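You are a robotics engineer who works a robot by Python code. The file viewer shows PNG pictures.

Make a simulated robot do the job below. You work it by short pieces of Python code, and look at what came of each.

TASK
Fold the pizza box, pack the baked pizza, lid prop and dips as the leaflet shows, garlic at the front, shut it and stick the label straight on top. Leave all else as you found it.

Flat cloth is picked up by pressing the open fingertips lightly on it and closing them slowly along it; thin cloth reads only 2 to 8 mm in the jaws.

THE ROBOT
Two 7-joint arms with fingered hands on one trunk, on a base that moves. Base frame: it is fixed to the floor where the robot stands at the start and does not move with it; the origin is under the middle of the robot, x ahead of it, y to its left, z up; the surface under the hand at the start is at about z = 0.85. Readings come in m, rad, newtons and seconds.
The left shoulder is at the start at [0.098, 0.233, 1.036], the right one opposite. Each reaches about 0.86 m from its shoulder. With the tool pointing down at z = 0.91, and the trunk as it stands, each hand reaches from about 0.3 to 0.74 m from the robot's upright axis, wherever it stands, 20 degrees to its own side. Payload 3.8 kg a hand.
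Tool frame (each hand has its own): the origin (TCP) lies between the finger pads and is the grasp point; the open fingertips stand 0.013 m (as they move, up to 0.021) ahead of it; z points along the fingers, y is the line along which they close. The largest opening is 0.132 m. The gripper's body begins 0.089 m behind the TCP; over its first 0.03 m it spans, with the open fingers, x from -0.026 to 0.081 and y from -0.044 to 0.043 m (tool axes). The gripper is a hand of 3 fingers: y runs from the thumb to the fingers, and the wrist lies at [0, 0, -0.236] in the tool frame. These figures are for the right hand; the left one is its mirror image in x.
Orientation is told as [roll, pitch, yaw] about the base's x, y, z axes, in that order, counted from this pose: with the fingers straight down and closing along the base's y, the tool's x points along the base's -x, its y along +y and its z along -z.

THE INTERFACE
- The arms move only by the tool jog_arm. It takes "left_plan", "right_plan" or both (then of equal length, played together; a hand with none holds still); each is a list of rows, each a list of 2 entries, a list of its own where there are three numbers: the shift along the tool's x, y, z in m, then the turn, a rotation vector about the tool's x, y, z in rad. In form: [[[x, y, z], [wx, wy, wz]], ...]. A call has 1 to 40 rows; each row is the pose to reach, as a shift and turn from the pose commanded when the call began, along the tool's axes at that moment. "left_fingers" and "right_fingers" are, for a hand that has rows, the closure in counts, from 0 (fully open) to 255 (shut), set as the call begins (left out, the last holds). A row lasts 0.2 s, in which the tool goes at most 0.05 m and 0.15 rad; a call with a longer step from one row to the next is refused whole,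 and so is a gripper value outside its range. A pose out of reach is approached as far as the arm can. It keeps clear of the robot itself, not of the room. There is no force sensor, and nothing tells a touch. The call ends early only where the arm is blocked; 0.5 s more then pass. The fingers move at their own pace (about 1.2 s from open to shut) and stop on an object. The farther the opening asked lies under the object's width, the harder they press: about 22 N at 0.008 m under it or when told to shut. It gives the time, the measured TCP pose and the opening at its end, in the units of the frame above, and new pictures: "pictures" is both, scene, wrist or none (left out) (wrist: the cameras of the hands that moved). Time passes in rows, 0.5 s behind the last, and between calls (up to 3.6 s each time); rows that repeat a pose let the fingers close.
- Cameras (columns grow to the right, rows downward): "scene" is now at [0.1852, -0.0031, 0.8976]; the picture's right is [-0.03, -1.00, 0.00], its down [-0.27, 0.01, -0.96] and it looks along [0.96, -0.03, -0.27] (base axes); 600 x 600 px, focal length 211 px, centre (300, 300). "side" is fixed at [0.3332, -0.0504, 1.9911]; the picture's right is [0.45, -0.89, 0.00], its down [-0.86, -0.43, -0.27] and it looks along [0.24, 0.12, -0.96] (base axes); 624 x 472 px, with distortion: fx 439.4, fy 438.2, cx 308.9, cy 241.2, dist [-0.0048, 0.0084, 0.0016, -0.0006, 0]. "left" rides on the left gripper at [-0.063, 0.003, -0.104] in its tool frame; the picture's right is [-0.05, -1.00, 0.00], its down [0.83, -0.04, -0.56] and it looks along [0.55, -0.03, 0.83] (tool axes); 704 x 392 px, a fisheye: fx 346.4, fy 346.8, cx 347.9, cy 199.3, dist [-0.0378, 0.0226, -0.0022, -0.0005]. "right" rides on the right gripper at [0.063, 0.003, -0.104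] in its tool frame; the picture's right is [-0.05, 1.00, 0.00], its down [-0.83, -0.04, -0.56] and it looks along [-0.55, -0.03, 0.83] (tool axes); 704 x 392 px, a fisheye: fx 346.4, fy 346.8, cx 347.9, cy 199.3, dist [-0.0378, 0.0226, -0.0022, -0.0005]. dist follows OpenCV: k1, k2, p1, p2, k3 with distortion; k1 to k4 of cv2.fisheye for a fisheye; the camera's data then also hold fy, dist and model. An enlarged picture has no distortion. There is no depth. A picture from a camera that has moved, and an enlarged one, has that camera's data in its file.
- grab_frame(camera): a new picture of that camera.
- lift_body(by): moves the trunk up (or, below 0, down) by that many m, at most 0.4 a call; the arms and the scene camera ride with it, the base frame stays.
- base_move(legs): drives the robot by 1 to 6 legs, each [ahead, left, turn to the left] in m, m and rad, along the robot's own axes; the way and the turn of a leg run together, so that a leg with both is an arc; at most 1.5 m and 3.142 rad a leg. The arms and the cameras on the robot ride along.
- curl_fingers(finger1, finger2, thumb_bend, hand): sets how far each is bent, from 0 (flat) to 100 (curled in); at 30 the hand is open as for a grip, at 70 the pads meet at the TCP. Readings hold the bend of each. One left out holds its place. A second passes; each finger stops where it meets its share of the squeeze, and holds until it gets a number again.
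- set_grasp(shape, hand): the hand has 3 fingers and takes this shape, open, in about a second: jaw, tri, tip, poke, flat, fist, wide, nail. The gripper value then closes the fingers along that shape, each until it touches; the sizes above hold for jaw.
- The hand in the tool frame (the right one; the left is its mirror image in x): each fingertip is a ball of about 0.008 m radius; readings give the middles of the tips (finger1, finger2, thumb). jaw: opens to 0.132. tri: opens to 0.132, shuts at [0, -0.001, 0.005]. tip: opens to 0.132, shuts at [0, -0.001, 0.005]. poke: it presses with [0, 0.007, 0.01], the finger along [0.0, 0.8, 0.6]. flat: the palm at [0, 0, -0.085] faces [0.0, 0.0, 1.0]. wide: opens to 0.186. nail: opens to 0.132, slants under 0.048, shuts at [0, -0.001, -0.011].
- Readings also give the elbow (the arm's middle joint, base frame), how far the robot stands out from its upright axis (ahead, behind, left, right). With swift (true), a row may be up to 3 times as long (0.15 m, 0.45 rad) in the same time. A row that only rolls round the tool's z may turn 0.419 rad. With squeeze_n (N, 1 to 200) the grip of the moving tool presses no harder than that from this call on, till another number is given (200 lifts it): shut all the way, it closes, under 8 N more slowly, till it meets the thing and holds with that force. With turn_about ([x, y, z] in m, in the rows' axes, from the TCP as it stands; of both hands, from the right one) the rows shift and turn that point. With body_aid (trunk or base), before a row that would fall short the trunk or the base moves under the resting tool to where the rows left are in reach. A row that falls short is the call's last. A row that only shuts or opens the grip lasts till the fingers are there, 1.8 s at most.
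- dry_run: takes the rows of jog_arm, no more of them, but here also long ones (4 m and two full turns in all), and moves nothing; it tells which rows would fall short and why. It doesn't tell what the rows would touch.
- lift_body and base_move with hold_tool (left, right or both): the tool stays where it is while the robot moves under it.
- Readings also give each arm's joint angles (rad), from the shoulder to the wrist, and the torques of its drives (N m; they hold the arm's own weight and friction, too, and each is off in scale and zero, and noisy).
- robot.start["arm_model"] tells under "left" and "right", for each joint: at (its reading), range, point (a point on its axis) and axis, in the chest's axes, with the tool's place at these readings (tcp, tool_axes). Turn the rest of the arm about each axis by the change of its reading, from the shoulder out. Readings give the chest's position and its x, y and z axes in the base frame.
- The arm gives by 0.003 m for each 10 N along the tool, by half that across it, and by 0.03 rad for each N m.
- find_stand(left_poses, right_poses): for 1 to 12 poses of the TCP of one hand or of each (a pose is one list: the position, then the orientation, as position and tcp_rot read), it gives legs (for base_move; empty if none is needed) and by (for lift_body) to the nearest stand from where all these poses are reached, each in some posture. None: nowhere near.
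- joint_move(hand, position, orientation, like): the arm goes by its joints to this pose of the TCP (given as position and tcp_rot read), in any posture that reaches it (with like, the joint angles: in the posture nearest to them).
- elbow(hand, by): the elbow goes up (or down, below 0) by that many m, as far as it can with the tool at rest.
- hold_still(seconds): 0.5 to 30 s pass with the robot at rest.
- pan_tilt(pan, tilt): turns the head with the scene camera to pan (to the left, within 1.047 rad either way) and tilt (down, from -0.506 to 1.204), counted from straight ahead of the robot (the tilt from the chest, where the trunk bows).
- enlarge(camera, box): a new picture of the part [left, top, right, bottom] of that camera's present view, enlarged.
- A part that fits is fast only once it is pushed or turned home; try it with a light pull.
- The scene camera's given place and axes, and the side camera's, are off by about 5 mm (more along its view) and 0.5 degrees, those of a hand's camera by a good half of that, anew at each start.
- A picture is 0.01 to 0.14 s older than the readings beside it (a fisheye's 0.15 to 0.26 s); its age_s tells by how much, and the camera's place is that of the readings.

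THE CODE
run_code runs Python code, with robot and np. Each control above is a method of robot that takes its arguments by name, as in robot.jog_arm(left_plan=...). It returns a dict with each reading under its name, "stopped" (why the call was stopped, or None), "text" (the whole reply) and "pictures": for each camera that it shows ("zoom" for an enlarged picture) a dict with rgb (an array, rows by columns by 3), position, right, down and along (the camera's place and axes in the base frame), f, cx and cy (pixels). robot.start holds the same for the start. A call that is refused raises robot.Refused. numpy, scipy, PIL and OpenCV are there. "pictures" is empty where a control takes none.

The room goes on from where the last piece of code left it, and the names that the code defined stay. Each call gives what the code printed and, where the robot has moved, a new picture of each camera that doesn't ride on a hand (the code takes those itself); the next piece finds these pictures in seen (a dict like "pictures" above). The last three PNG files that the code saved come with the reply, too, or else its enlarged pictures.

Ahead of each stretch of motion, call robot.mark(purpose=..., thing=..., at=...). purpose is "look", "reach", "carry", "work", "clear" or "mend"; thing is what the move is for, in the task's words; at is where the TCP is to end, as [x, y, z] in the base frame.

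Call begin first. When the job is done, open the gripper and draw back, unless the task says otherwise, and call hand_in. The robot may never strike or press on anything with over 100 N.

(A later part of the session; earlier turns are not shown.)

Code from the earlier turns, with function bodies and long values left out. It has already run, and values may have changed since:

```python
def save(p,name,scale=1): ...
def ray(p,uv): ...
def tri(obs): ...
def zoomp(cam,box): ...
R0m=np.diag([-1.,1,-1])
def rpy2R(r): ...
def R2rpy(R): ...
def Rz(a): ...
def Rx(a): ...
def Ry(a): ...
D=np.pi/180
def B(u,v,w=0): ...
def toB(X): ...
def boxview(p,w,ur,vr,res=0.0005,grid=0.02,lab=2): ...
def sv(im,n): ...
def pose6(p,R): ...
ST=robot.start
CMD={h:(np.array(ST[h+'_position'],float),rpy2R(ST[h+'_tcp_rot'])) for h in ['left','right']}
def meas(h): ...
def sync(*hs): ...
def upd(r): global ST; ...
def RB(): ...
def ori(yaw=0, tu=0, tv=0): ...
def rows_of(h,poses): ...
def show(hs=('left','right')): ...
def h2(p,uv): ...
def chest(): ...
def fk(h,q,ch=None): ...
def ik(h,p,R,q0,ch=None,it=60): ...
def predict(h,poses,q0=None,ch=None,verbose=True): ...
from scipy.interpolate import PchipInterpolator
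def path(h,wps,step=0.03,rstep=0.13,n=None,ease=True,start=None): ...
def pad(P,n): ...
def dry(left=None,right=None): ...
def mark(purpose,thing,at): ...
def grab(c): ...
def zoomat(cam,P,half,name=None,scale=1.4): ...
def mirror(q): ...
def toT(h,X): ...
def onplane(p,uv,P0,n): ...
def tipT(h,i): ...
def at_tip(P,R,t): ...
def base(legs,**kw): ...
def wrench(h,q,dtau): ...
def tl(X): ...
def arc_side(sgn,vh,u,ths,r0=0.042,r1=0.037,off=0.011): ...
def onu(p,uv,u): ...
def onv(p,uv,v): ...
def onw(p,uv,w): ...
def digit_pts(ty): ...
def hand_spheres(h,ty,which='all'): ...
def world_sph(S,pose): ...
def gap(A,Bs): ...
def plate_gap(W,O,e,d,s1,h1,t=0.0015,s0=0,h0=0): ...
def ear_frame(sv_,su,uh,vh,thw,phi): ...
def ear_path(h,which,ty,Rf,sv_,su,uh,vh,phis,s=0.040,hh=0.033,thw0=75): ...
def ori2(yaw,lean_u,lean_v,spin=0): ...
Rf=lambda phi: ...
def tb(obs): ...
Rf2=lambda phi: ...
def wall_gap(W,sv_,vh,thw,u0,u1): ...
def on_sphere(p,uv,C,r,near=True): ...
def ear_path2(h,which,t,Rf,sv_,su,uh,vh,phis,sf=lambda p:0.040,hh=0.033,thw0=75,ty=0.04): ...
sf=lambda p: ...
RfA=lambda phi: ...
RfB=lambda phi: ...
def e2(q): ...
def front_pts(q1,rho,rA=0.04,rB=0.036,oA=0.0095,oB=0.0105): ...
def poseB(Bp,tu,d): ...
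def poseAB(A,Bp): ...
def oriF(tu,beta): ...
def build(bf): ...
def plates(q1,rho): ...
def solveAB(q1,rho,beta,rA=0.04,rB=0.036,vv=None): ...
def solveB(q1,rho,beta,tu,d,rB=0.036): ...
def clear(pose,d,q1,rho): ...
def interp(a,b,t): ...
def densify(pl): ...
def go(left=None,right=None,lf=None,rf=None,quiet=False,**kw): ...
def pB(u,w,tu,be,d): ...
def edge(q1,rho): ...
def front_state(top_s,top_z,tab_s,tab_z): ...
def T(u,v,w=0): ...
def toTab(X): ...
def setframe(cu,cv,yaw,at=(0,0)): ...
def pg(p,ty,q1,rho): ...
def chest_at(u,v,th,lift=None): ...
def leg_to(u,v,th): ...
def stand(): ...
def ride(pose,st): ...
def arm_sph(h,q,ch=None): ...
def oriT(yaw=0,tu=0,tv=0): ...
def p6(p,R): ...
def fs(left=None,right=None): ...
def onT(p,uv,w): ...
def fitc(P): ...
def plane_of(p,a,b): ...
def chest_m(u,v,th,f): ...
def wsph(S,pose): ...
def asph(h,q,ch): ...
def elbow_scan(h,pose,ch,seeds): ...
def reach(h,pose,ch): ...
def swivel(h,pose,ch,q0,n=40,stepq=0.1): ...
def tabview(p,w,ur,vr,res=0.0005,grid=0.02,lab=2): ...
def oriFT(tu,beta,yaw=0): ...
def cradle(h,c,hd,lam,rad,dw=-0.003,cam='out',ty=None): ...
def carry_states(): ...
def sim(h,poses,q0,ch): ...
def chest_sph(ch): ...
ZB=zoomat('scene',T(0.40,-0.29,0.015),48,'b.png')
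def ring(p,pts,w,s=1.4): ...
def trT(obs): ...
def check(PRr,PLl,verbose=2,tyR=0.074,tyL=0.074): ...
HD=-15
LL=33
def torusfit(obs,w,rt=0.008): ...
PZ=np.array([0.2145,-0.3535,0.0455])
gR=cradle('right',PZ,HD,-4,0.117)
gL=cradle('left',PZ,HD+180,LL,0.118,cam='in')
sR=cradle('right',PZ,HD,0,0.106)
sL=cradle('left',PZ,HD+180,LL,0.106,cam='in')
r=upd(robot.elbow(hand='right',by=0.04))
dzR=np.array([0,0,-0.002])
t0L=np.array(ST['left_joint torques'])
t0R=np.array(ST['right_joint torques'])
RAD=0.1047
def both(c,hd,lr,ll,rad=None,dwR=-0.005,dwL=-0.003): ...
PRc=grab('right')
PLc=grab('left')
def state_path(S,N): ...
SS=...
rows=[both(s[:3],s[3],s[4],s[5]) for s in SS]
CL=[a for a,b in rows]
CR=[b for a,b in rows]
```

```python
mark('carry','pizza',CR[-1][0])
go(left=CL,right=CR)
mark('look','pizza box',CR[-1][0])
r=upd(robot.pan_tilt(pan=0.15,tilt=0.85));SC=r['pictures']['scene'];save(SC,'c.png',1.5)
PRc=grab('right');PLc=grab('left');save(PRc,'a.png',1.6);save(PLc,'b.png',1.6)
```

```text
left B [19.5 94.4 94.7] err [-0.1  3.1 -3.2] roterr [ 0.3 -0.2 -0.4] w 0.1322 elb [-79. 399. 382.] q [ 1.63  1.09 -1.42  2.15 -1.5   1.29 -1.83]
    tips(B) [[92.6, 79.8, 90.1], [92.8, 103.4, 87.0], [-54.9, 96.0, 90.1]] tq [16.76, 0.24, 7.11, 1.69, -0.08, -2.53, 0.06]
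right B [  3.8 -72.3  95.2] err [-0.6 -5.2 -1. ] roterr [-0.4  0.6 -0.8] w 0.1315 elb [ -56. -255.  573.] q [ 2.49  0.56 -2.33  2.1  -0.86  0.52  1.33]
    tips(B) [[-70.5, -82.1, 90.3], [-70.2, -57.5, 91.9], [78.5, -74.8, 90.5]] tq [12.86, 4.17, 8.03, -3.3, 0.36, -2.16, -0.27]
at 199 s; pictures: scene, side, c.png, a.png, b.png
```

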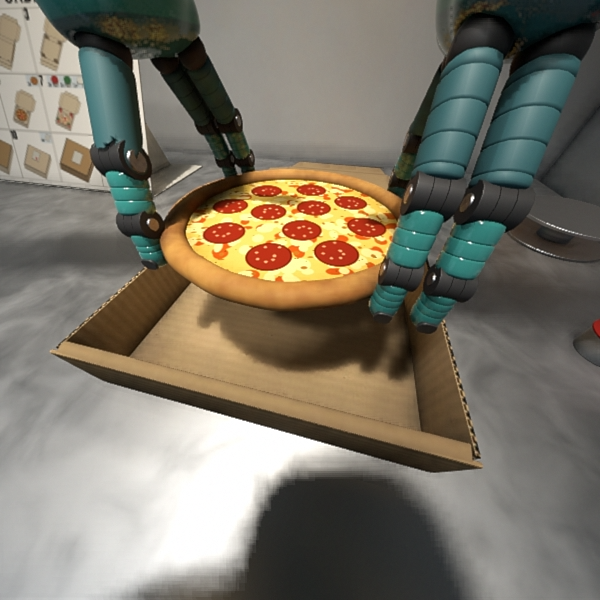

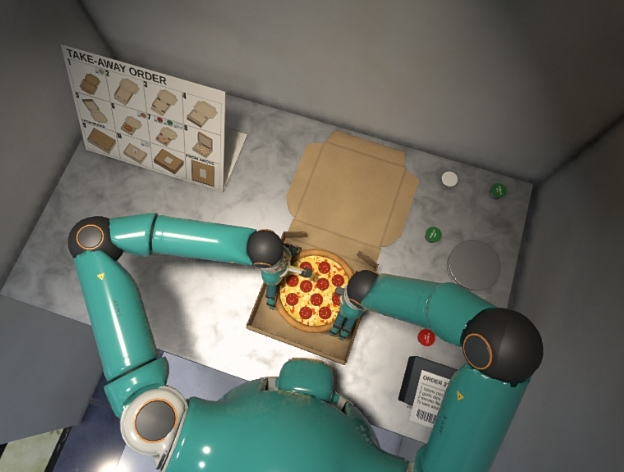

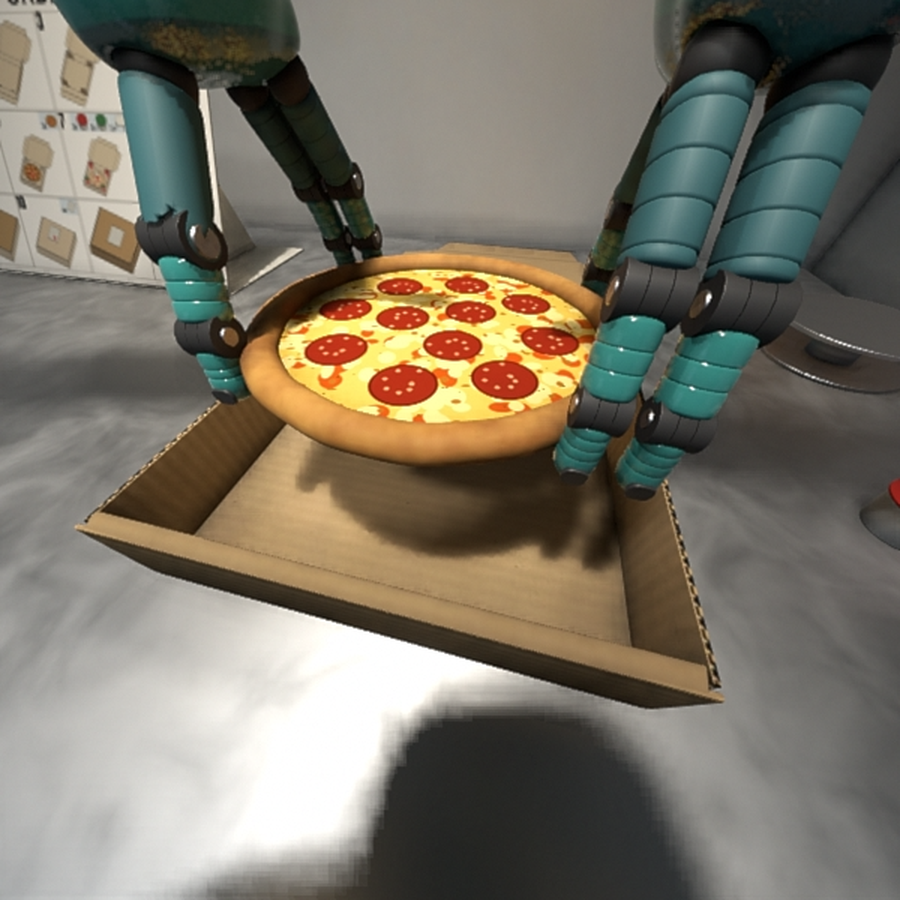

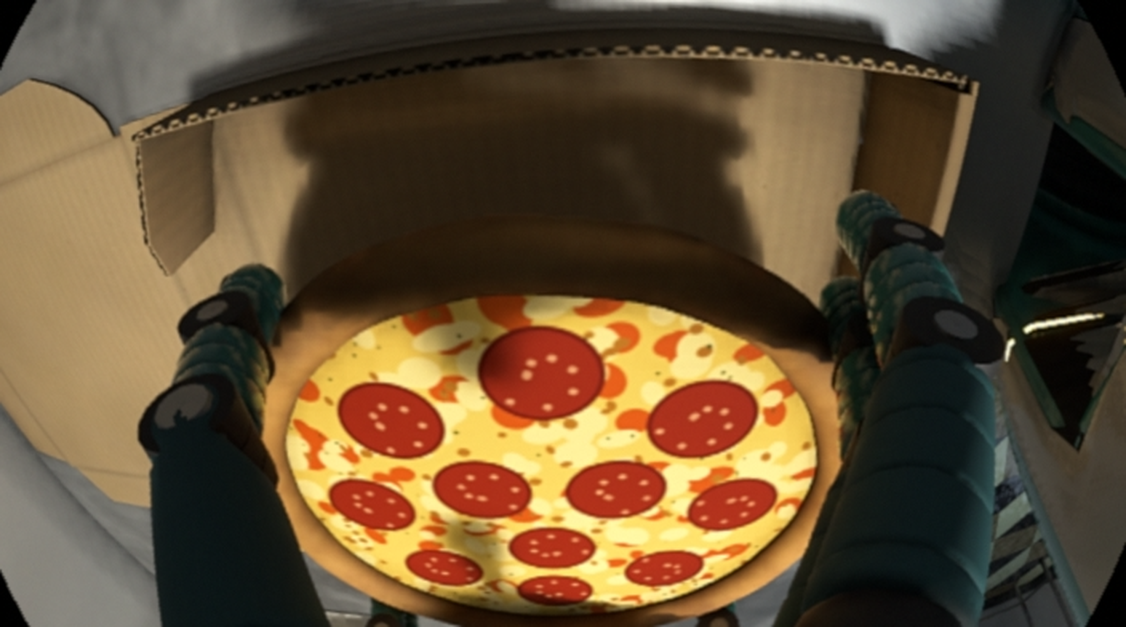

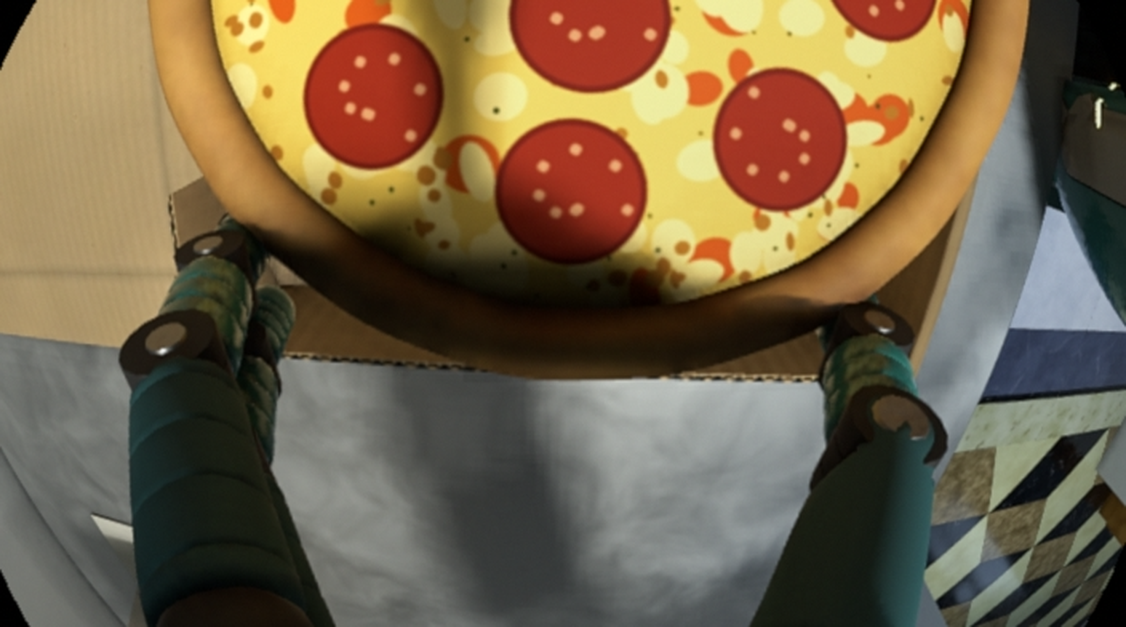

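```python
print('R wall',[onT(PRc,np.array(uv)/1.6,0.053).round(4) for uv in [(136,138),(560,54),(968,82)]])
print('front rim in/out',[onT(PRc,np.array(uv)/1.6,0.057).round(4) for uv in [(958,95),(930,228),(979,84),(948,236)]])
print('R floor',[onT(PRc,np.array(uv)/1.6,0.002).round(4) for uv in [(865,72),(838,250),(214,125)]])
print('L wall',[onT(PLc,np.array(uv)/1.6,0.053).round(4) for uv in [(290,355),(440,367),(815,379)]])
print('scene top',[onT(SC,np.array(uv)/1.5,0.057).round(4) for uv in [(75,528),(724,701)]],'floor',[onT(SC,np.array(uv)/1.5,0.002).round(4) for uv in [(197,535),(631,645),(160,573),(645,708)]])
print('pizza R',[onT(PRc,np.array(uv)/1.6,0.097).round(4) for uv in [(541,371),(552,547),(482,489),(616,489)]])
print('pizza tri',trT([(PRc,(555,591),1.6),(PLc,(571,191),1.6)]),trT([(PRc,(444,568),1.6),(PLc,(373,95),1.6)]),trT([(PRc,(664,569),1.6),(PLc,(780,139),1.6)]))
print('pizza tri2',trT([(PRc,(541,371),1.6),(SC,(550,341),1.5)]),trT([(PRc,(555,591),1.6),(SC,(346,309),1.5)]))
```

```text
R wall [array([ 0.1359, -0.1188,  0.053 ]), array([-0.0008, -0.1167,  0.053 ]), array([-0.1279, -0.1135,  0.053 ])]
front rim in/out [array([-0.1209, -0.1096,  0.057 ]), array([-0.1207, -0.0629,  0.057 ]), array([-0.1293, -0.1142,  0.057 ]), array([-0.1304, -0.0596,  0.057 ])]
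R floor [array([-0.1181, -0.1023,  0.002 ]), array([-0.1177, -0.0214,  0.002 ]), array([ 0.1393, -0.1055,  0.002 ])]
L wall [array([0.1141, 0.142 , 0.053 ]), array([0.0579, 0.1442, 0.053 ]), array([-0.076 ,  0.1475,  0.053 ])]
scene top [array([-0.1221,  0.1426,  0.057 ]), array([-0.128 , -0.1057,  0.057 ])] floor [array([-0.0974,  0.1418,  0.002 ]), array([-0.1035, -0.1052,  0.002 ]), array([-0.1214,  0.1454,  0.002 ]), array([-0.1273, -0.1073,  0.002 ])]
pizza R [array([ 0.0098, -0.0515,  0.097 ]), array([0.015 , 0.0343, 0.097 ]), array([ 0.033, -0.004,  0.097]), array([-0.0077, -0.0002,  0.097 ])]
pizza tri (array([0.0175, 0.072 , 0.0976]), 0.0003) (array([0.0588, 0.0516, 0.0961]), 0.0004) (array([-0.0259,  0.0579,  0.0976]), 0.0006)
pizza tri2 (array([ 0.0106, -0.0459,  0.0912]), 0.0003) (array([0.0171, 0.0729, 0.0958]), 0.0014)
at 199 s; pictures: none, as the robot has not moved
```

```python
CB=np.array([0.011,0.0152])
SS=state_path([[0.012,0.012,0.097,-91,4,6],[*CB,0.06,-91.2,4,5],[*CB,0.0185,-91.3,3,3]],7)
rows=[both(s[:3],s[3],s[4],s[5]) for s in SS]
rel=[both([*CB,0.0175-0.001*i],-91.3,3,3,rad=rr) for i,rr in enumerate((0.107,0.109,0.111,0.114,0.117))]
mark('carry','pizza',rows[-1][1][0])
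go(left=[a for a,b in rows],right=[b for a,b in rows])
mark('clear','pizza',rel[-1][1][0])
go(left=[a for a,b in rel],right=[b for a,b in rel])
SC=grab('scene');save(SC,'c.png',1.5)
PRc=grab('right');PLc=grab('left');save(PRc,'a.png',1.6);save(PLc,'b.png',1.6)
```

```text
left B [18.9 97.4 16.4] err [-0.1  3.2 -3.4] roterr [ 0.2 -0.2 -0.4] w 0.1322 elb [-63. 383. 342.] q [ 1.54  1.   -1.53  2.11 -1.7   1.23 -1.78]
    tips(B) [[92.0, 82.8, 12.1], [92.3, 106.4, 9.2], [-56.5, 99.1, 12.1]] tq [17.08, 0.83, 6.92, 3.59, -0.22, -2.43, 0.22]
right B [  4.  -69.3  17.8] err [ 1.  -5.5  0. ] roterr [-0.2  0.2 -0.8] w 0.1309 elb [ -37. -193.  527.] q [ 2.41  0.35 -2.44  2.05 -0.93  0.3   1.44]
    tips(B) [[-70.4, -78.8, 12.6], [-70.0, -54.2, 13.8], [78.7, -72.2, 13.6]] tq [13.82, 4.61, 6.91, -2.68, -0.06, -2.37, -0.11]
left B [ 22.1 109.5  15.8] err [ 1.4 -1.4  1. ] roterr [-0.2 -0.1  0.1] w 0.1317 elb [-64. 394. 343.] q [ 1.52  1.03 -1.53  2.11 -1.69  1.22 -1.81]
    tips(B) [[91.5, 95.8, 9.6], [96.4, 118.9, 9.7], [-50.9, 111.1, 11.2]] tq [12.66, 4.72, 2.38, 2.87, -0.29, 0.53, -0.26]
right B [  1.2 -78.5  14.8] err [-0.  2.  2.] roterr [ 0.5 -0.1 -0.2] w 0.1321 elb [ -40. -193.  534.] q [ 2.42  0.35 -2.48  2.08 -0.96  0.24  1.44]
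    tips(B) [[-73.0, -88.7, 9.0], [-68.1, -64.2, 8.5], [73.6, -79.7, 8.9]] tq [10.65, 4.65, 0.11, -0.32, -0.17, 0.47, -0.04]
at 203 s; pictures: scene, side, c.png, a.png, b.png
```

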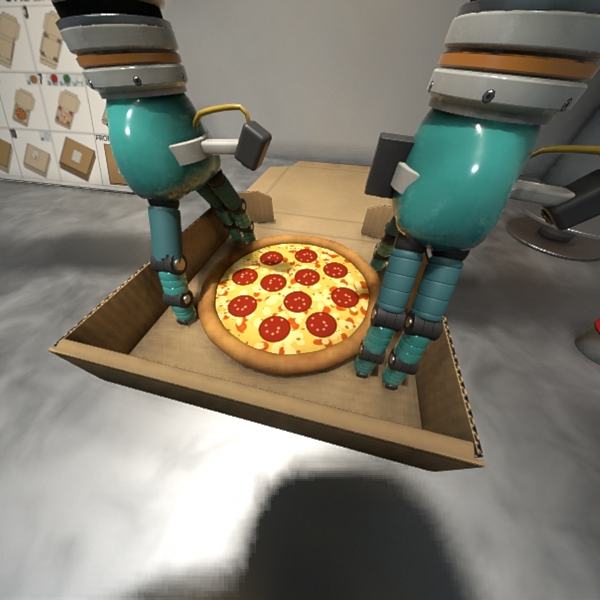

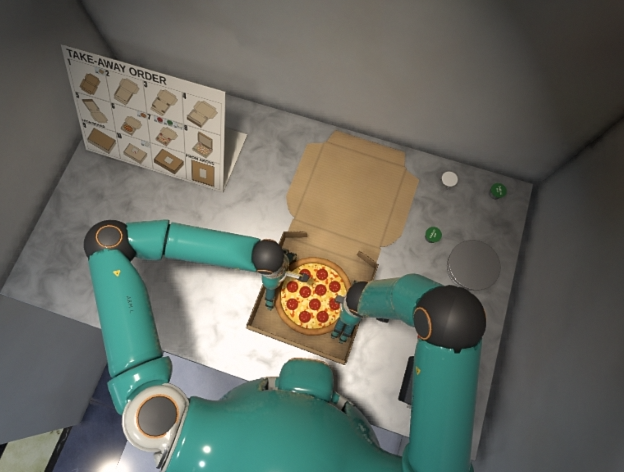

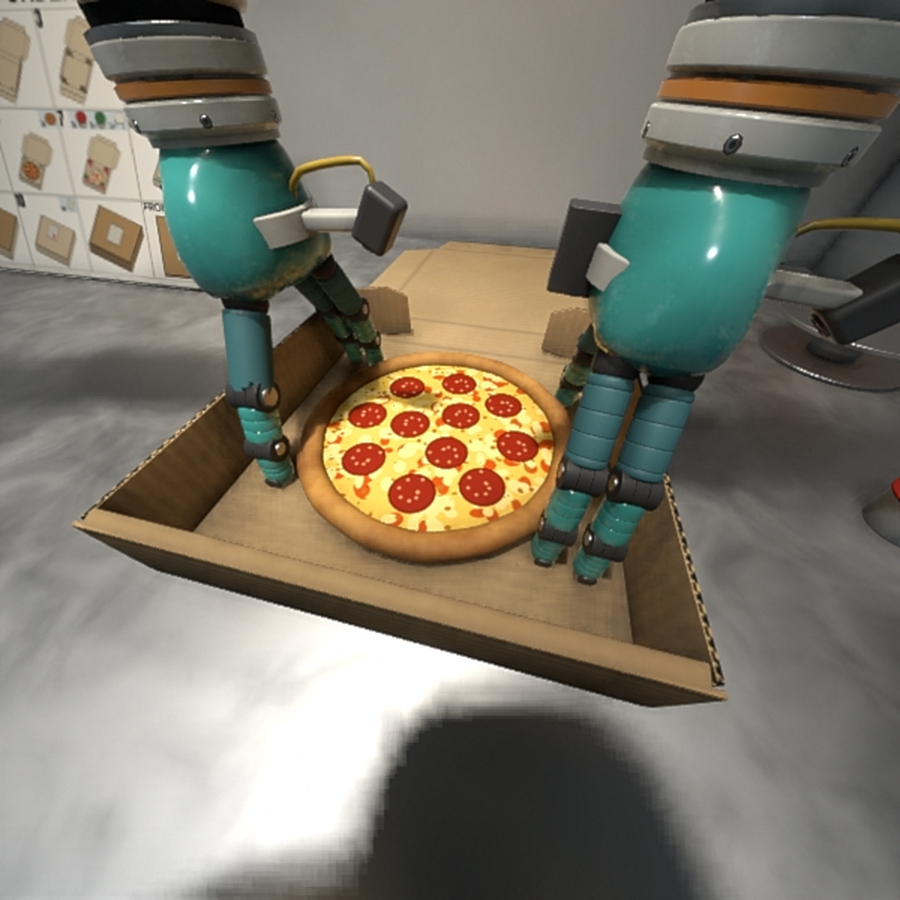

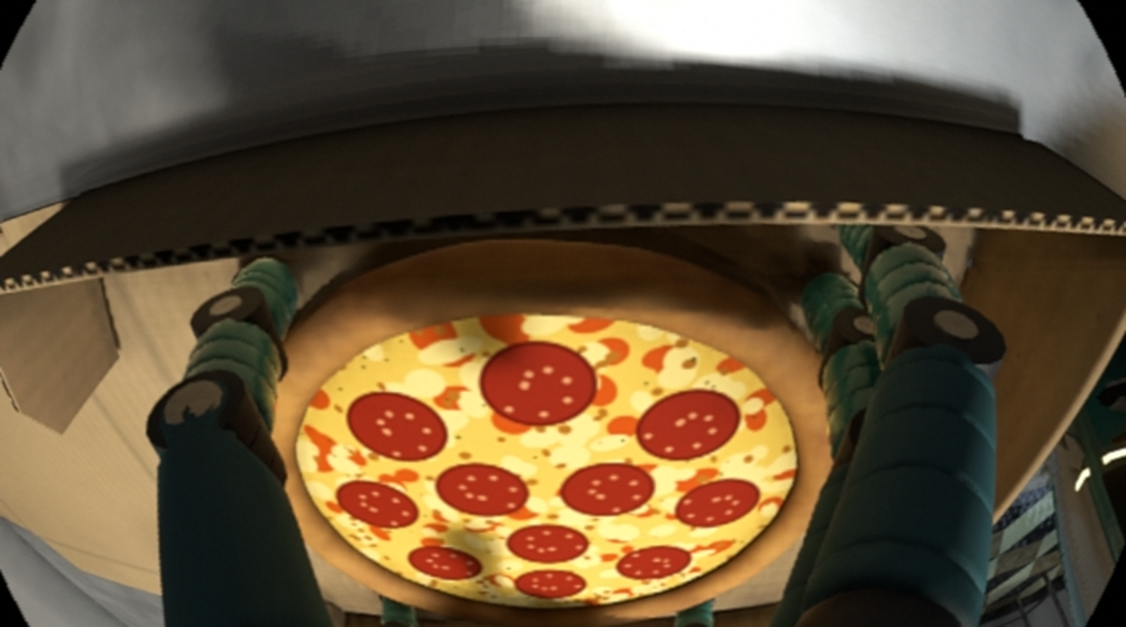

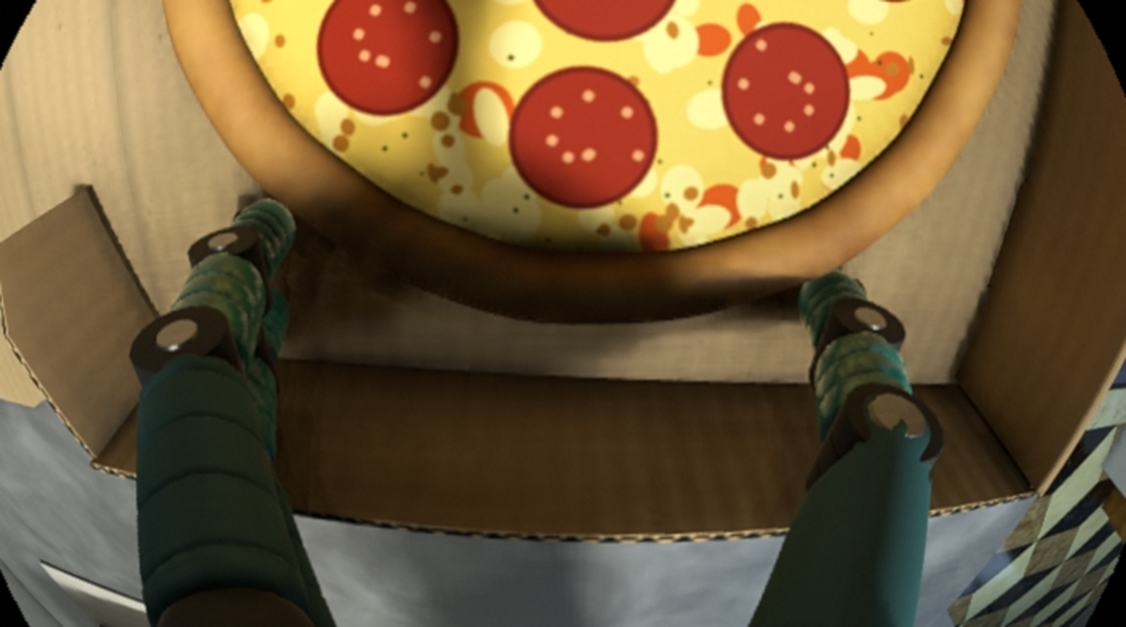

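```python
setframe(0.0105,0.0145,-1.3)
def lean_R(h,psi,lam): return Rz(psi*D)@oriT(180 if h=='right' else 0,lam,0)
def gpose(h,c,psi,lam,wt,fx=-0.002):
    """c: TAB (u,v,w of the support); thumb ball wt above the support; item's centre fx ahead of the thumb ball"""
    R=lean_R(h,psi,lam);e=np.array([np.cos(psi*D),np.sin(psi*D)])
    return at_tip(T(c[0]-fx*e[0],c[1]-fx*e[1],c[2]+wt),R,[0,0,0.0045])
def box_clear(S):
    u,v,w,r=S.T;top=0.055
    def wall(dist,top): return np.where(w<top,dist,np.hypot(np.maximum(dist,0),w-top)*np.where(dist<-0.008,1,1))-r
    side=wall(0.127+0.05*np.minimum(w,top)-np.abs(v),0.054);front=wall(u+0.128,0.058)
    rad=np.hypot(u,v);pz=np.where(rad>0.0945,np.hypot(rad-0.0945,w-0.0105)-0.008,np.minimum(np.hypot(rad-0.0945,w-0.0105)-0.008,w-0.012))-r
    return side.min(),front.min(),pz.min()
for nm,h,(cu,cv),psi0 in [('FR','right',(-0.089,-0.091),225),('FL','right',(-0.091,0.089),135),('RR','left',(0.090,-0.090),-45),('RL','left',(0.090,0.090),45)]:
    print(nm)
    for lam in (25,35,45):
        s=''
        for dp in (-20,-10,0,10,20):
            c=toTab(B(cu,cv,0.002));ps_=gpose(h,c,psi0+dp-1.3,lam,0.0205)
            s+=' %d:'%dp+str(np.round(np.array(box_clear(world_sph(hand_spheres(h,0.032),ps_)))*1000).astype(int))
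        print('  ',lam,s)
print('pizza centre',np.round(toB(T(*np.mean([onT(PRc,np.array(uv)/1.6,0.012) for uv in [(538,383),(551,584)]],0))),4))
Zs_=zoomat('side',B(0,0,0.01),75);sv(boxview(Zs_,0.011,(-0.15,0.17),(-0.16,0.16),0.0004),'a.png')
```

```text
FR
   25  -20:[-10   4   0] -10:[-6  0  5] 0:[ 1 -5 11] 10:[ 6 -9 15] 20:[ 11 -13  10]
   35  -20:[-9  5 -1] -10:[-3  1  4] 0:[ 3 -1 10] 10:[ 7 -7 14] 20:[ 11 -12   9]
   45  -20:[-8  6 -2] -10:[0 3 2] 0:[3 0 7] 10:[ 7 -3 11] 20:[12 -9  7]
FL
   25  -20:[  4 -13   0] -10:[ 1 -8  5] 0:[-3 -1 11] 10:[-8  5 15] 20:[-11  10  10]
   35  -20:[  6 -12  -1] -10:[ 2 -5  4] 0:[-1  2 10] 10:[-4  7 14] 20:[-9 11  9]
   45  -20:[  7 -10  -2] -10:[ 3 -3  2] 0:[0 3 7] 10:[-2  7 11] 20:[-7 11  7]
RR
   25  -20:[ 12 147   9] -10:[  7 149  15] 0:[  2 152  11] 10:[ -5 147   5] 20:[ -9 140   0]
   35  -20:[ 12 145   8] -10:[  8 145  14] 0:[  4 140  10] 10:[ -2 129   5] 20:[ -8 121  -1]
   45  -20:[ 13 142   7] -10:[  8 131  11] 0:[  4 117   8] 10:[  1 107   2] 20:[ -7 100  -2]
RL
   25  -20:[-12 140   9] -10:[ -9 147  15] 0:[ -4 146  11] 10:[  0 144   5] 20:[  3 144   0]
   35  -20:[-10 121   8] -10:[ -5 129  14] 0:[ -2 140  10] 10:[  1 141   5] 20:[  5 141  -1]
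   45  -20:[ -8 100   7] -10:[ -3 107  11] 0:[ -1 117   8] 10:[  2 131   2] 20:[  6 139  -2]
pizza centre [ 0.0008 -0.0024  0.012 ]
at 203 s; pictures: a.png
```

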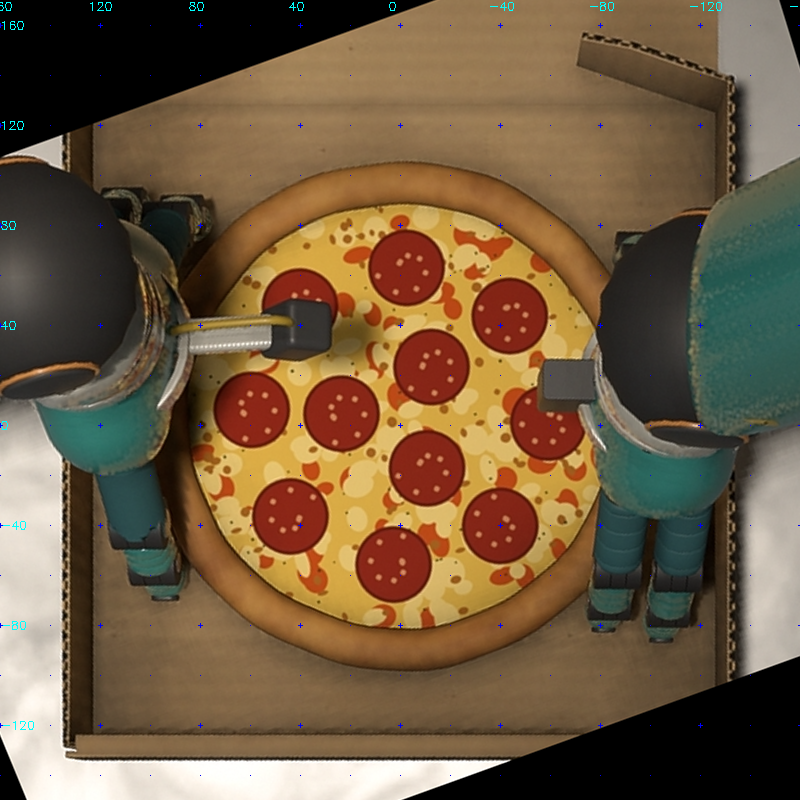

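```python
PROP=np.array([0.4355,-0.2365,-0.001])
def back(P,d): return (P[0]-d*P[1][:,2],P[1])
def up(P,d): return (P[0]+np.array([0,0,d]),P[1])
GP=gpose('right',PROP,4,38,0.0225,fx=-0.003);preP=up(back(GP,0.035),0.02)
r1=up(CMD['right'],0.075);l1=up(CMD['left'],0.075)
Lpark=(T(0.0,0.25,0.17),lean_R('left',-65,10))
A1a=path('right',[r1],n=3);A2a=path('left',[l1],n=3)
A1=path('right',[(T(0.13,-0.13,0.135),oriT(125,15,0)),(T(0.31,-0.215,0.12),oriT(170,30,0)),preP],start=r1,step=0.04);A2=path('left',[Lpark],start=l1,n=7)
check(A1a+A1+[GP],A2a+A2,3,tyR=0.04);d=dry(left=A2a+A2,right=A1a+A1+[GP])
```

```text
0 R e0.000 d0.359 [-0.042 -0.209  0.544] [ 2.4  0.4 -2.4  2.1 -0.9  0.3  1.4] | L e0.000 d0.358 [-0.07  0.4   0.36] [ 1.6  1.1 -1.5  2.1 -1.6  1.2 -1.8] gap 0.072 body 0.062 minv -0.305
3 R e0.000 d0.356 [-0.059 -0.256  0.576] [ 2.5  0.6 -2.4  2.1 -0.9  0.5  1.3] | L e0.000 d0.342 [-0.09  0.42  0.39] [ 1.6  1.2 -1.4  2.2 -1.5  1.3 -1.8] gap 0.092 body 0.075 minv -0.322
6 R e0.000 d0.374 [-0.062 -0.281  0.579] [ 2.5  0.7 -2.4  2.  -1.   0.6  1. ] | L e0.000 d0.324 [-0.17  0.47  0.41] [ 1.6  1.5 -1.4  2.3 -1.4  1.3 -1.8] gap 0.183 body 0.095 minv -0.333
9 R e0.000 d0.399 [-0.054 -0.306  0.569] [ 2.5  0.7 -2.4  1.9 -1.2  0.6  0.7] | L e0.000 d0.325 [-0.24  0.49  0.43] [ 1.6  1.7 -1.3  2.2 -1.3  1.3 -1.9] gap 0.288 body 0.109 minv -0.358
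12 R e0.000 d0.439 [-0.035 -0.329  0.541] [ 2.4  0.8 -2.4  1.8 -1.4  0.6  0.3] | L e0.000 d0.325 [-0.24  0.49  0.43] [ 1.6  1.7 -1.3  2.2 -1.3  1.3 -1.9] gap 0.335 body 0.121 minv -0.381
15 R e0.000 d0.491 [-0.013 -0.348  0.499] [ 2.2  0.8 -2.4  1.5 -1.4  0.5 -0.2] | L e0.000 d0.325 [-0.24  0.49  0.43] [ 1.6  1.7 -1.3  2.2 -1.3  1.3 -1.9] gap 0.390 body 0.133 minv -0.400
18 R e0.000 d0.551 [ 0.015 -0.345  0.432] [ 2.   0.7 -2.3  1.2 -1.4  0.5 -0.6] | L e0.000 d0.325 [-0.24  0.49  0.43] [ 1.6  1.7 -1.3  2.2 -1.3  1.3 -1.9] gap 0.437 body 0.138 minv -0.397
20 R e0.000 d0.604 [ 0.031 -0.323  0.338] [ 1.7  0.6 -2.1  0.8 -1.3  0.5 -1. ] | L e0.000 d0.325 [-0.24  0.49  0.43] [ 1.6  1.7 -1.3  2.2 -1.3  1.3 -1.9] gap 0.453 body 0.140 minv -0.375
dry: every row is in reach
at 203 s; pictures: scene, side
```

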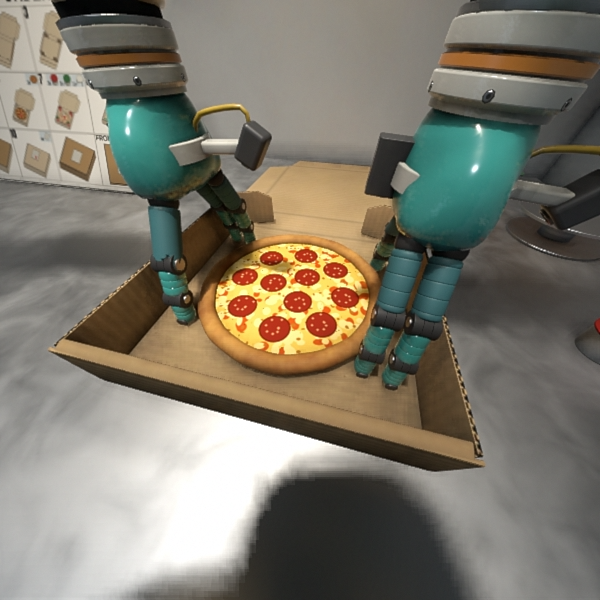

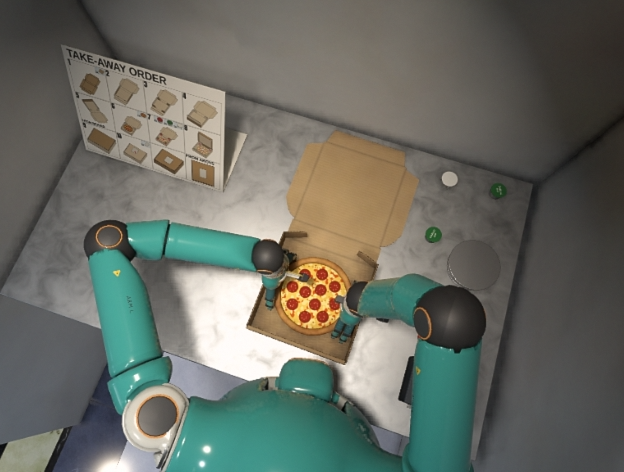

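```python
mark('clear','pizza',r1[0])
go(left=A2a,right=A1a,quiet=True)
mark('reach','lid prop',preP[0])
go(left=A2,right=A1,rf=125,lf=125)
PRc=grab('right');save(PRc,'a.png',1.6)
Zs_=zoomat('side',B(0,0,0.01),75);sv(boxview(Zs_,0.011,(-0.15,0.17),(-0.16,0.16),0.0004),'b.png')
Zr=zoomat('right',T(*PROP)+[0,0,0.02],90,'c.png',1.2)
```

```text
left B [-15.5 234.8 169.6] err [ 0.3 -0.4 -0.4] roterr [-0.1 -0.1 -0.2] w 0.0671 elb [-258.  468.  430.] q [ 1.65  1.7  -1.36  2.25 -1.26  1.28 -1.88]
    tips(B) [[27.5, 241.1, 165.5], [17.8, 262.9, 162.9], [-53.6, 215.1, 166.5]] tq [9.55, 2.99, 3.63, 1.12, -0.31, -0.16, -0.25]
right B [ 408.1 -245.1   75.1] err [-1.3 -1.8  2.5] roterr [0.  0.1 0.1] w 0.0668 elb [  17. -375.  386.] q [ 1.81  0.76 -2.07  1.05 -1.51  0.52 -0.74]
    tips(B) [[424.0, -285.3, 78.3], [405.7, -286.7, 64.2], [406.7, -202.6, 71.7]] tq [18.17, 5.41, 4.14, -2.88, -0.34, -0.46, 0.05]
at 208 s; pictures: scene, side, a.png, b.png, c.png
```

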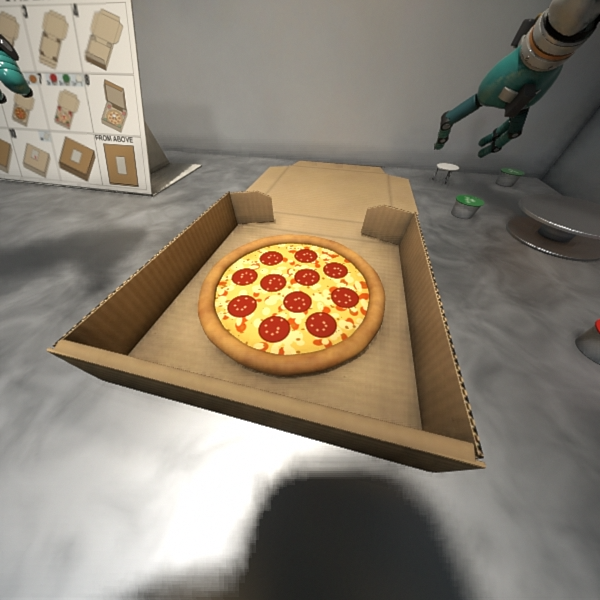

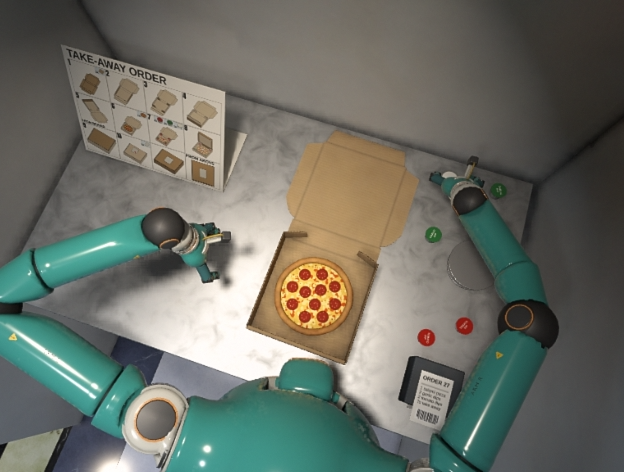

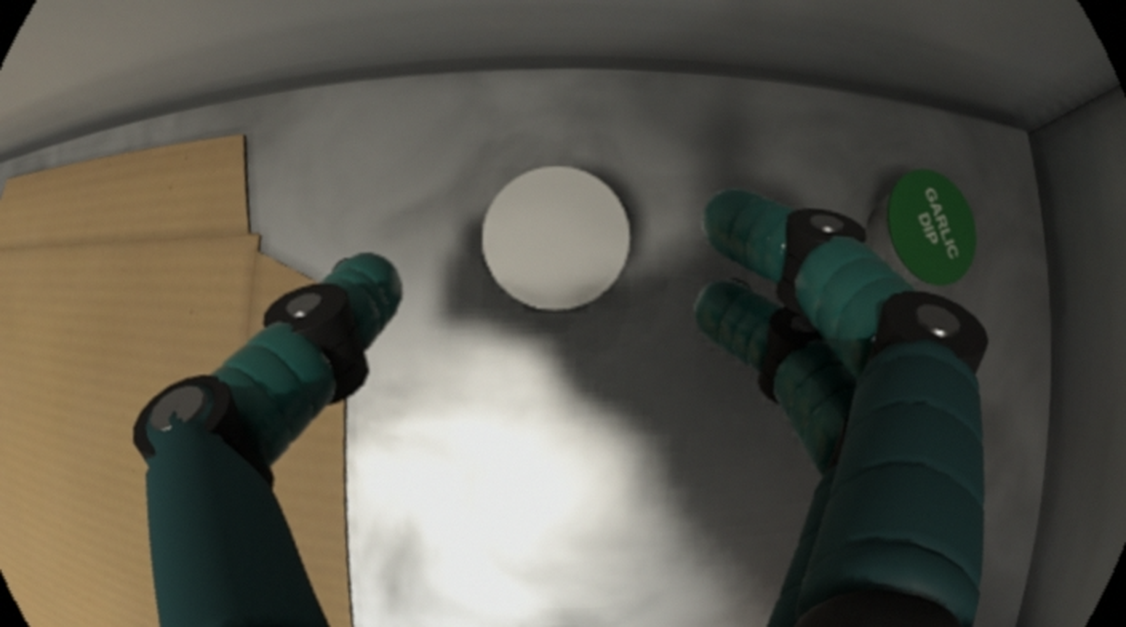

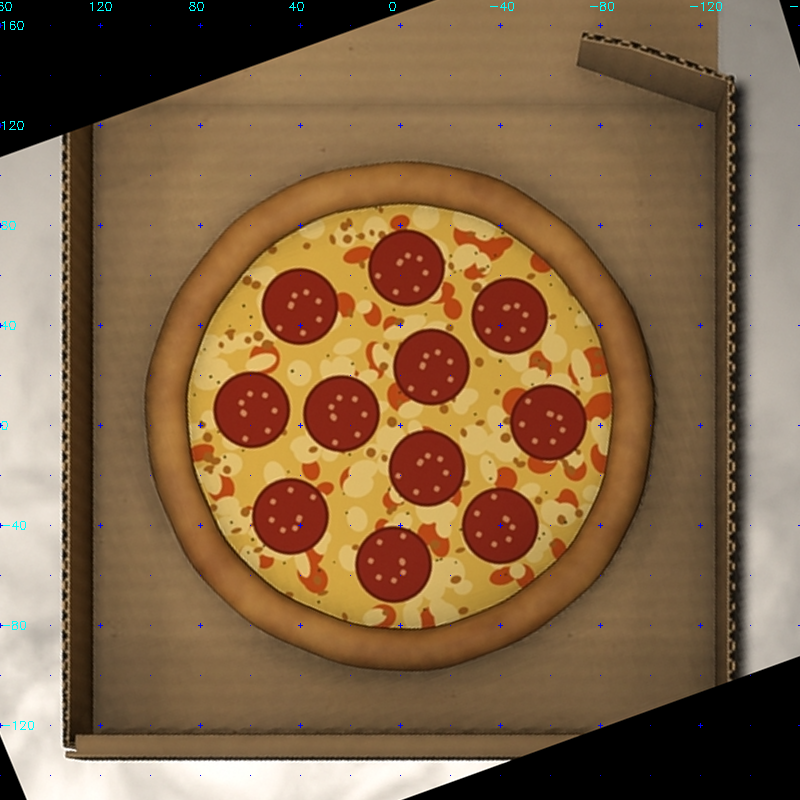

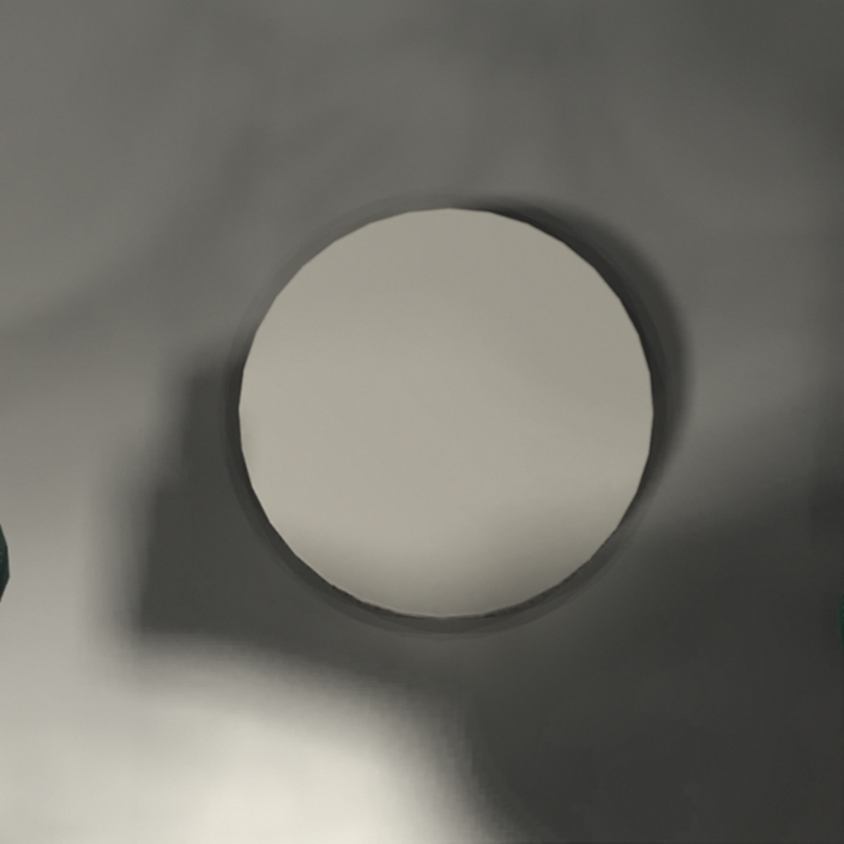

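```python
c,rr,e=ring(Zr,[(239,411),(447,208),(653,412),(447,617),(301,266),(594,268)],0.028,1.2);print('prop',c,rr)
print('tri',trT([(PRc,(556,238),1.6),(ZB,(228,375),1.4)]),trT([(PRc,(932,226),1.6),(ZB,(592,336),1.4)]))
cg,rg_,e=ring(PRc,[(888,220),(900,180),(925,170),(960,190),(976,232),(965,272),(942,285),(905,265)],0.023,1.6);print('far garlic',cg,rg_)
GAR2=np.array([*cg,-0.001])
PROP=np.array([*c,-0.001]);GP=gpose('right',PROP,4,38,0.0225,fx=-0.003)
p_,R_=meas('right');err=p_-CMD['right'][0];print(err)
GPc=(GP[0]-err*[0.7,0.7,0.8],GP[1])
mark('reach','lid prop',GP[0])
go(right=path('right',[GPc],n=4))
go(right=[GPc],rf=255,squeeze_n=7);print(ST['right_fingertips'])
mark('carry','lid prop',up(GPc,0.03)[0])
go(right=path('right',[up(back(GPc,0.004),0.025)],n=2))
PRc=grab('right');save(PRc,'a.png',1.6)
z=zoomat('scene',T(*PROP)+[0,0,0.04],32,'b.png')
```

```text
prop [ 0.43655623 -0.23912938] 0.022808154189776397
tri (array([ 0.4368, -0.2379,  0.0256]), 0.0012) (array([ 0.451 , -0.3767,  0.0221]), 0.0034)
far garlic [ 0.45061438 -0.38159441] 0.022687812334277253
[-0.00104213 -0.00192767  0.00247358]
right B [ 431.5 -244.1   25. ] err [-1.3 -1.4  1.9] roterr [0.1 0.1 0.1] w 0.0668 elb [  26. -345.  324.] q [ 1.65  0.62 -1.97  0.75 -1.41  0.52 -0.96]
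    tips(B) [[447.4, -284.3, 28.2], [429.0, -285.6, 14.0], [430.1, -201.6, 21.7]] tq [18.79, 6.07, 3.42, -2.79, -0.29, -0.54, 0.04]
right B [ 431.3 -244.2   24.9] err [-1.6 -1.6  1.8] roterr [ 0.1  0.  -0.1] w 0.0135 elb [  26. -345.  324.] q [ 1.65  0.62 -1.97  0.76 -1.41  0.52 -0.95]
    tips(B) [[446.1, -258.8, 28.6], [426.3, -256.9, 12.3], [432.7, -228.2, 21.7]] tq [18.55, 5.63, 3.78, -3.03, -0.2, -0.47, 0.02]
[[0.0129, 0.0158, 0.0054], [-0.0125, 0.0122, 0.0062], [0.0003, -0.0158, 0.0043]]
right B [ 428.5 -244.    52.6] err [-1.9 -1.1  1.4] roterr [ 0.2  0.  -0.1] w 0.0 elb [  24. -355.  350.] q [ 1.71  0.67 -1.98  0.84 -1.43  0.55 -0.92]
    tips(B) [[441.0, -247.1, 56.6], [422.8, -245.7, 41.3], [430.0, -238.9, 50.0]] tq [18.48, 6.0, 3.92, -2.92, -0.24, -0.4, 0.0]
at 212 s; pictures: scene, side, a.png, b.png
```

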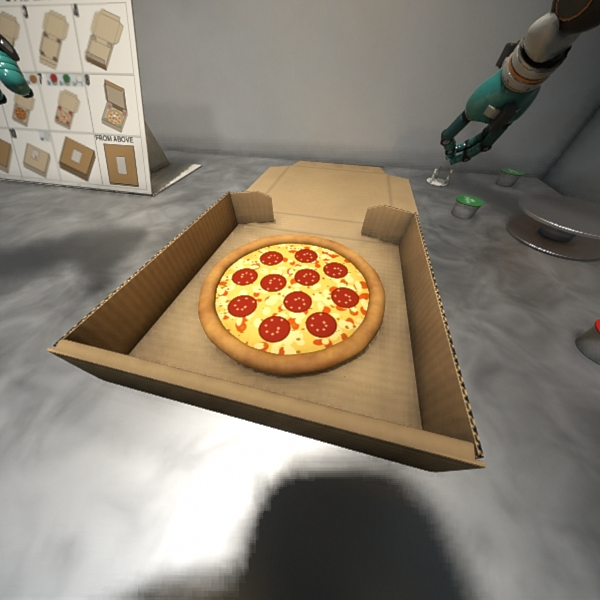

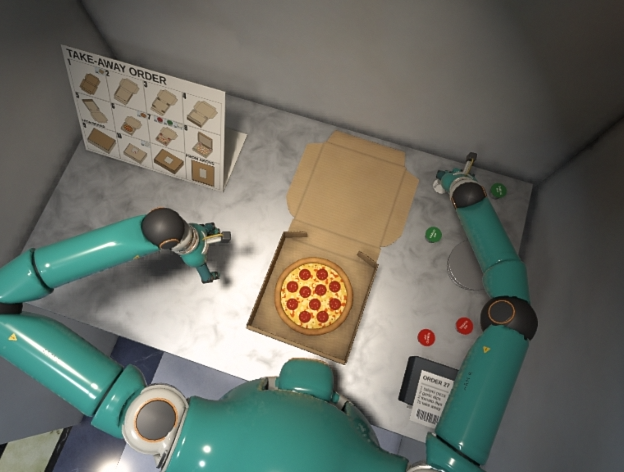

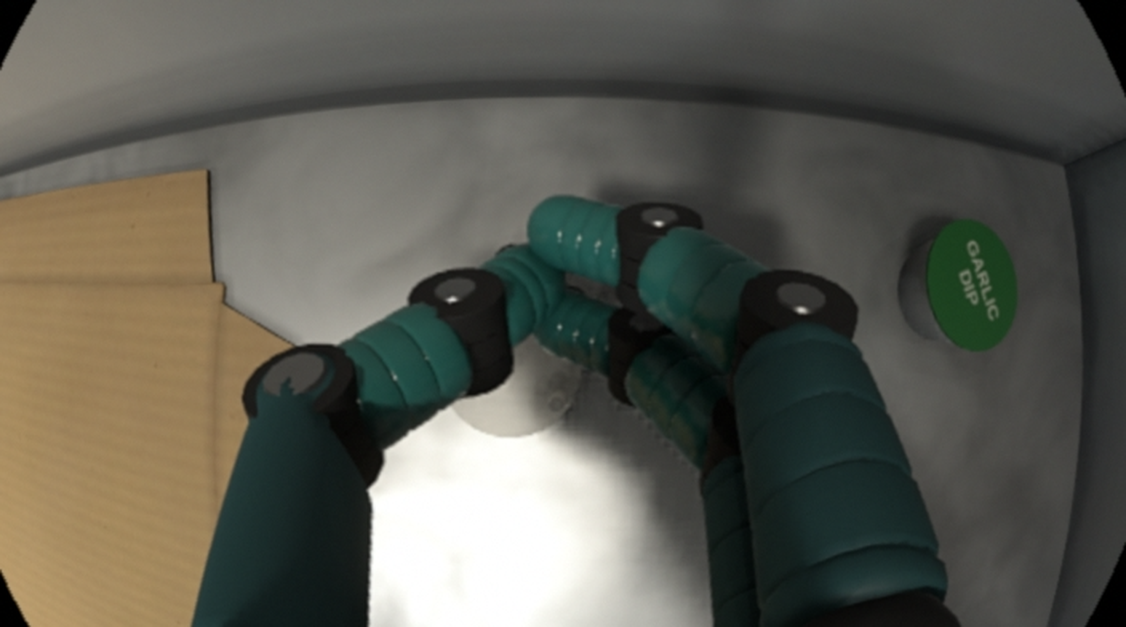

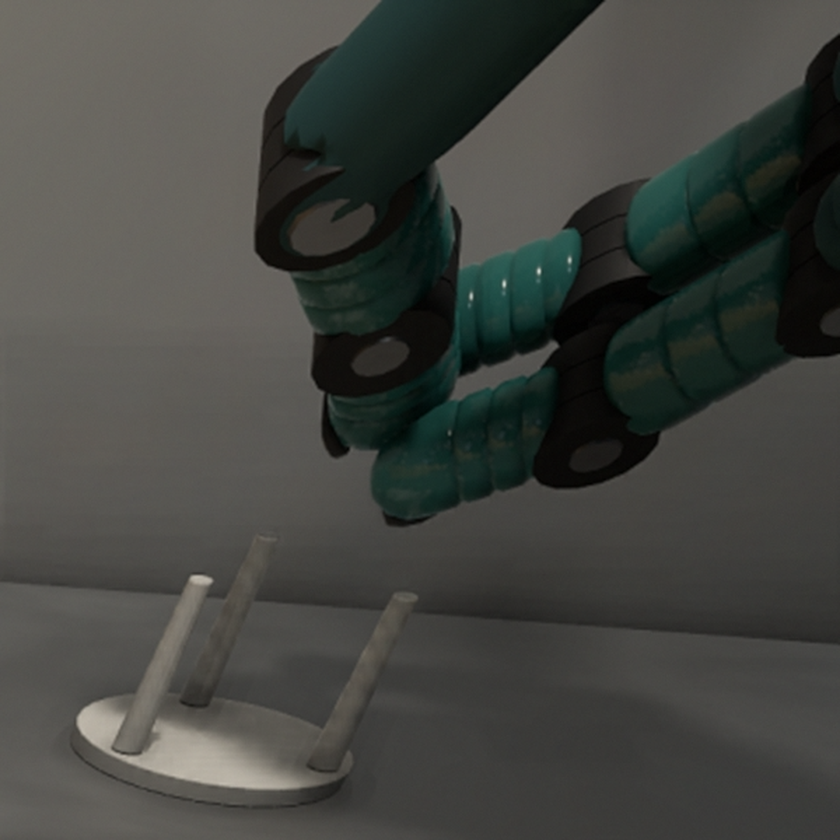

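```python
ZP2=z
c,rr,e=ring(ZP2,[(72,738),(100,708),(160,696),(250,705),(320,730),(352,760),(330,785),(260,791),(170,783),(100,762)],0.002-0.003);print(c,rr)
legs=[onT(ZP2,np.array(uv)/1.4,0.002-0.003)[:2] for uv in [(128,748),(195,703),(324,766)]];print(np.round(legs,4),[round(np.degrees(np.arctan2(*(l-np.mean(legs,0))[::-1]))) for l in legs],[round(np.linalg.norm(l-np.mean(legs,0)),4) for l in legs])
Zs_=zoomat('side',T(0.43,-0.22,0.0),40,'a.png')
for tu in (0,6,12):
    print(tu,end=' ');fs(right=[(T(c[0],c[1],0.02),oriT(150,tu))])
for st in [(-0.339,-0.051,25),(-0.339,-0.051,33),(-0.35,-0.05,40),(-0.36,-0.03,48)]:
    ch=chest_m(*st,1.0);print(st,[round(reach('right',(T(c[0],c[1],0.02),oriT(150,tu)),ch)[0],3) for tu in (0,5,10)],reach('right',(T(0,0),R0m),ch)[1].round(3))
```

```text
[ 0.4085081 -0.218465 ] 0.02199774191478526
[[ 0.4034 -0.2046]
 [ 0.4278 -0.22  ]
 [ 0.4018 -0.2351]] [116, 0, -121] [0.0171, 0.0167, 0.0178]
0 stand [-0.409 -0.13 ] 63.3 by -0.1 [[-0.075, -0.075, 0.0], [0.0, 0.0, 1.047]]
6 stand [-0.339 -0.051] 33.3 by 0.0 [[0.0, 0.0, 0.524]]
12 stand [-0.339 -0.051] 33.3 by 0.0 [[0.0, 0.0, 0.524]]
(-0.339, -0.051, 25) [0.629, 0.609, 0.59] [-0.212 -0.249  0.355]
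(-0.339, -0.051, 33) [0.603, 0.583, 0.563] [-0.186 -0.229  0.355]
(-0.35, -0.05, 40) [0.593, 0.573, 0.554] [-0.176 -0.208  0.355]
(-0.36, -0.03, 48) [0.586, 0.566, 0.546] [-0.166 -0.162  0.355]
at 212 s; pictures: scene, side, a.png
```

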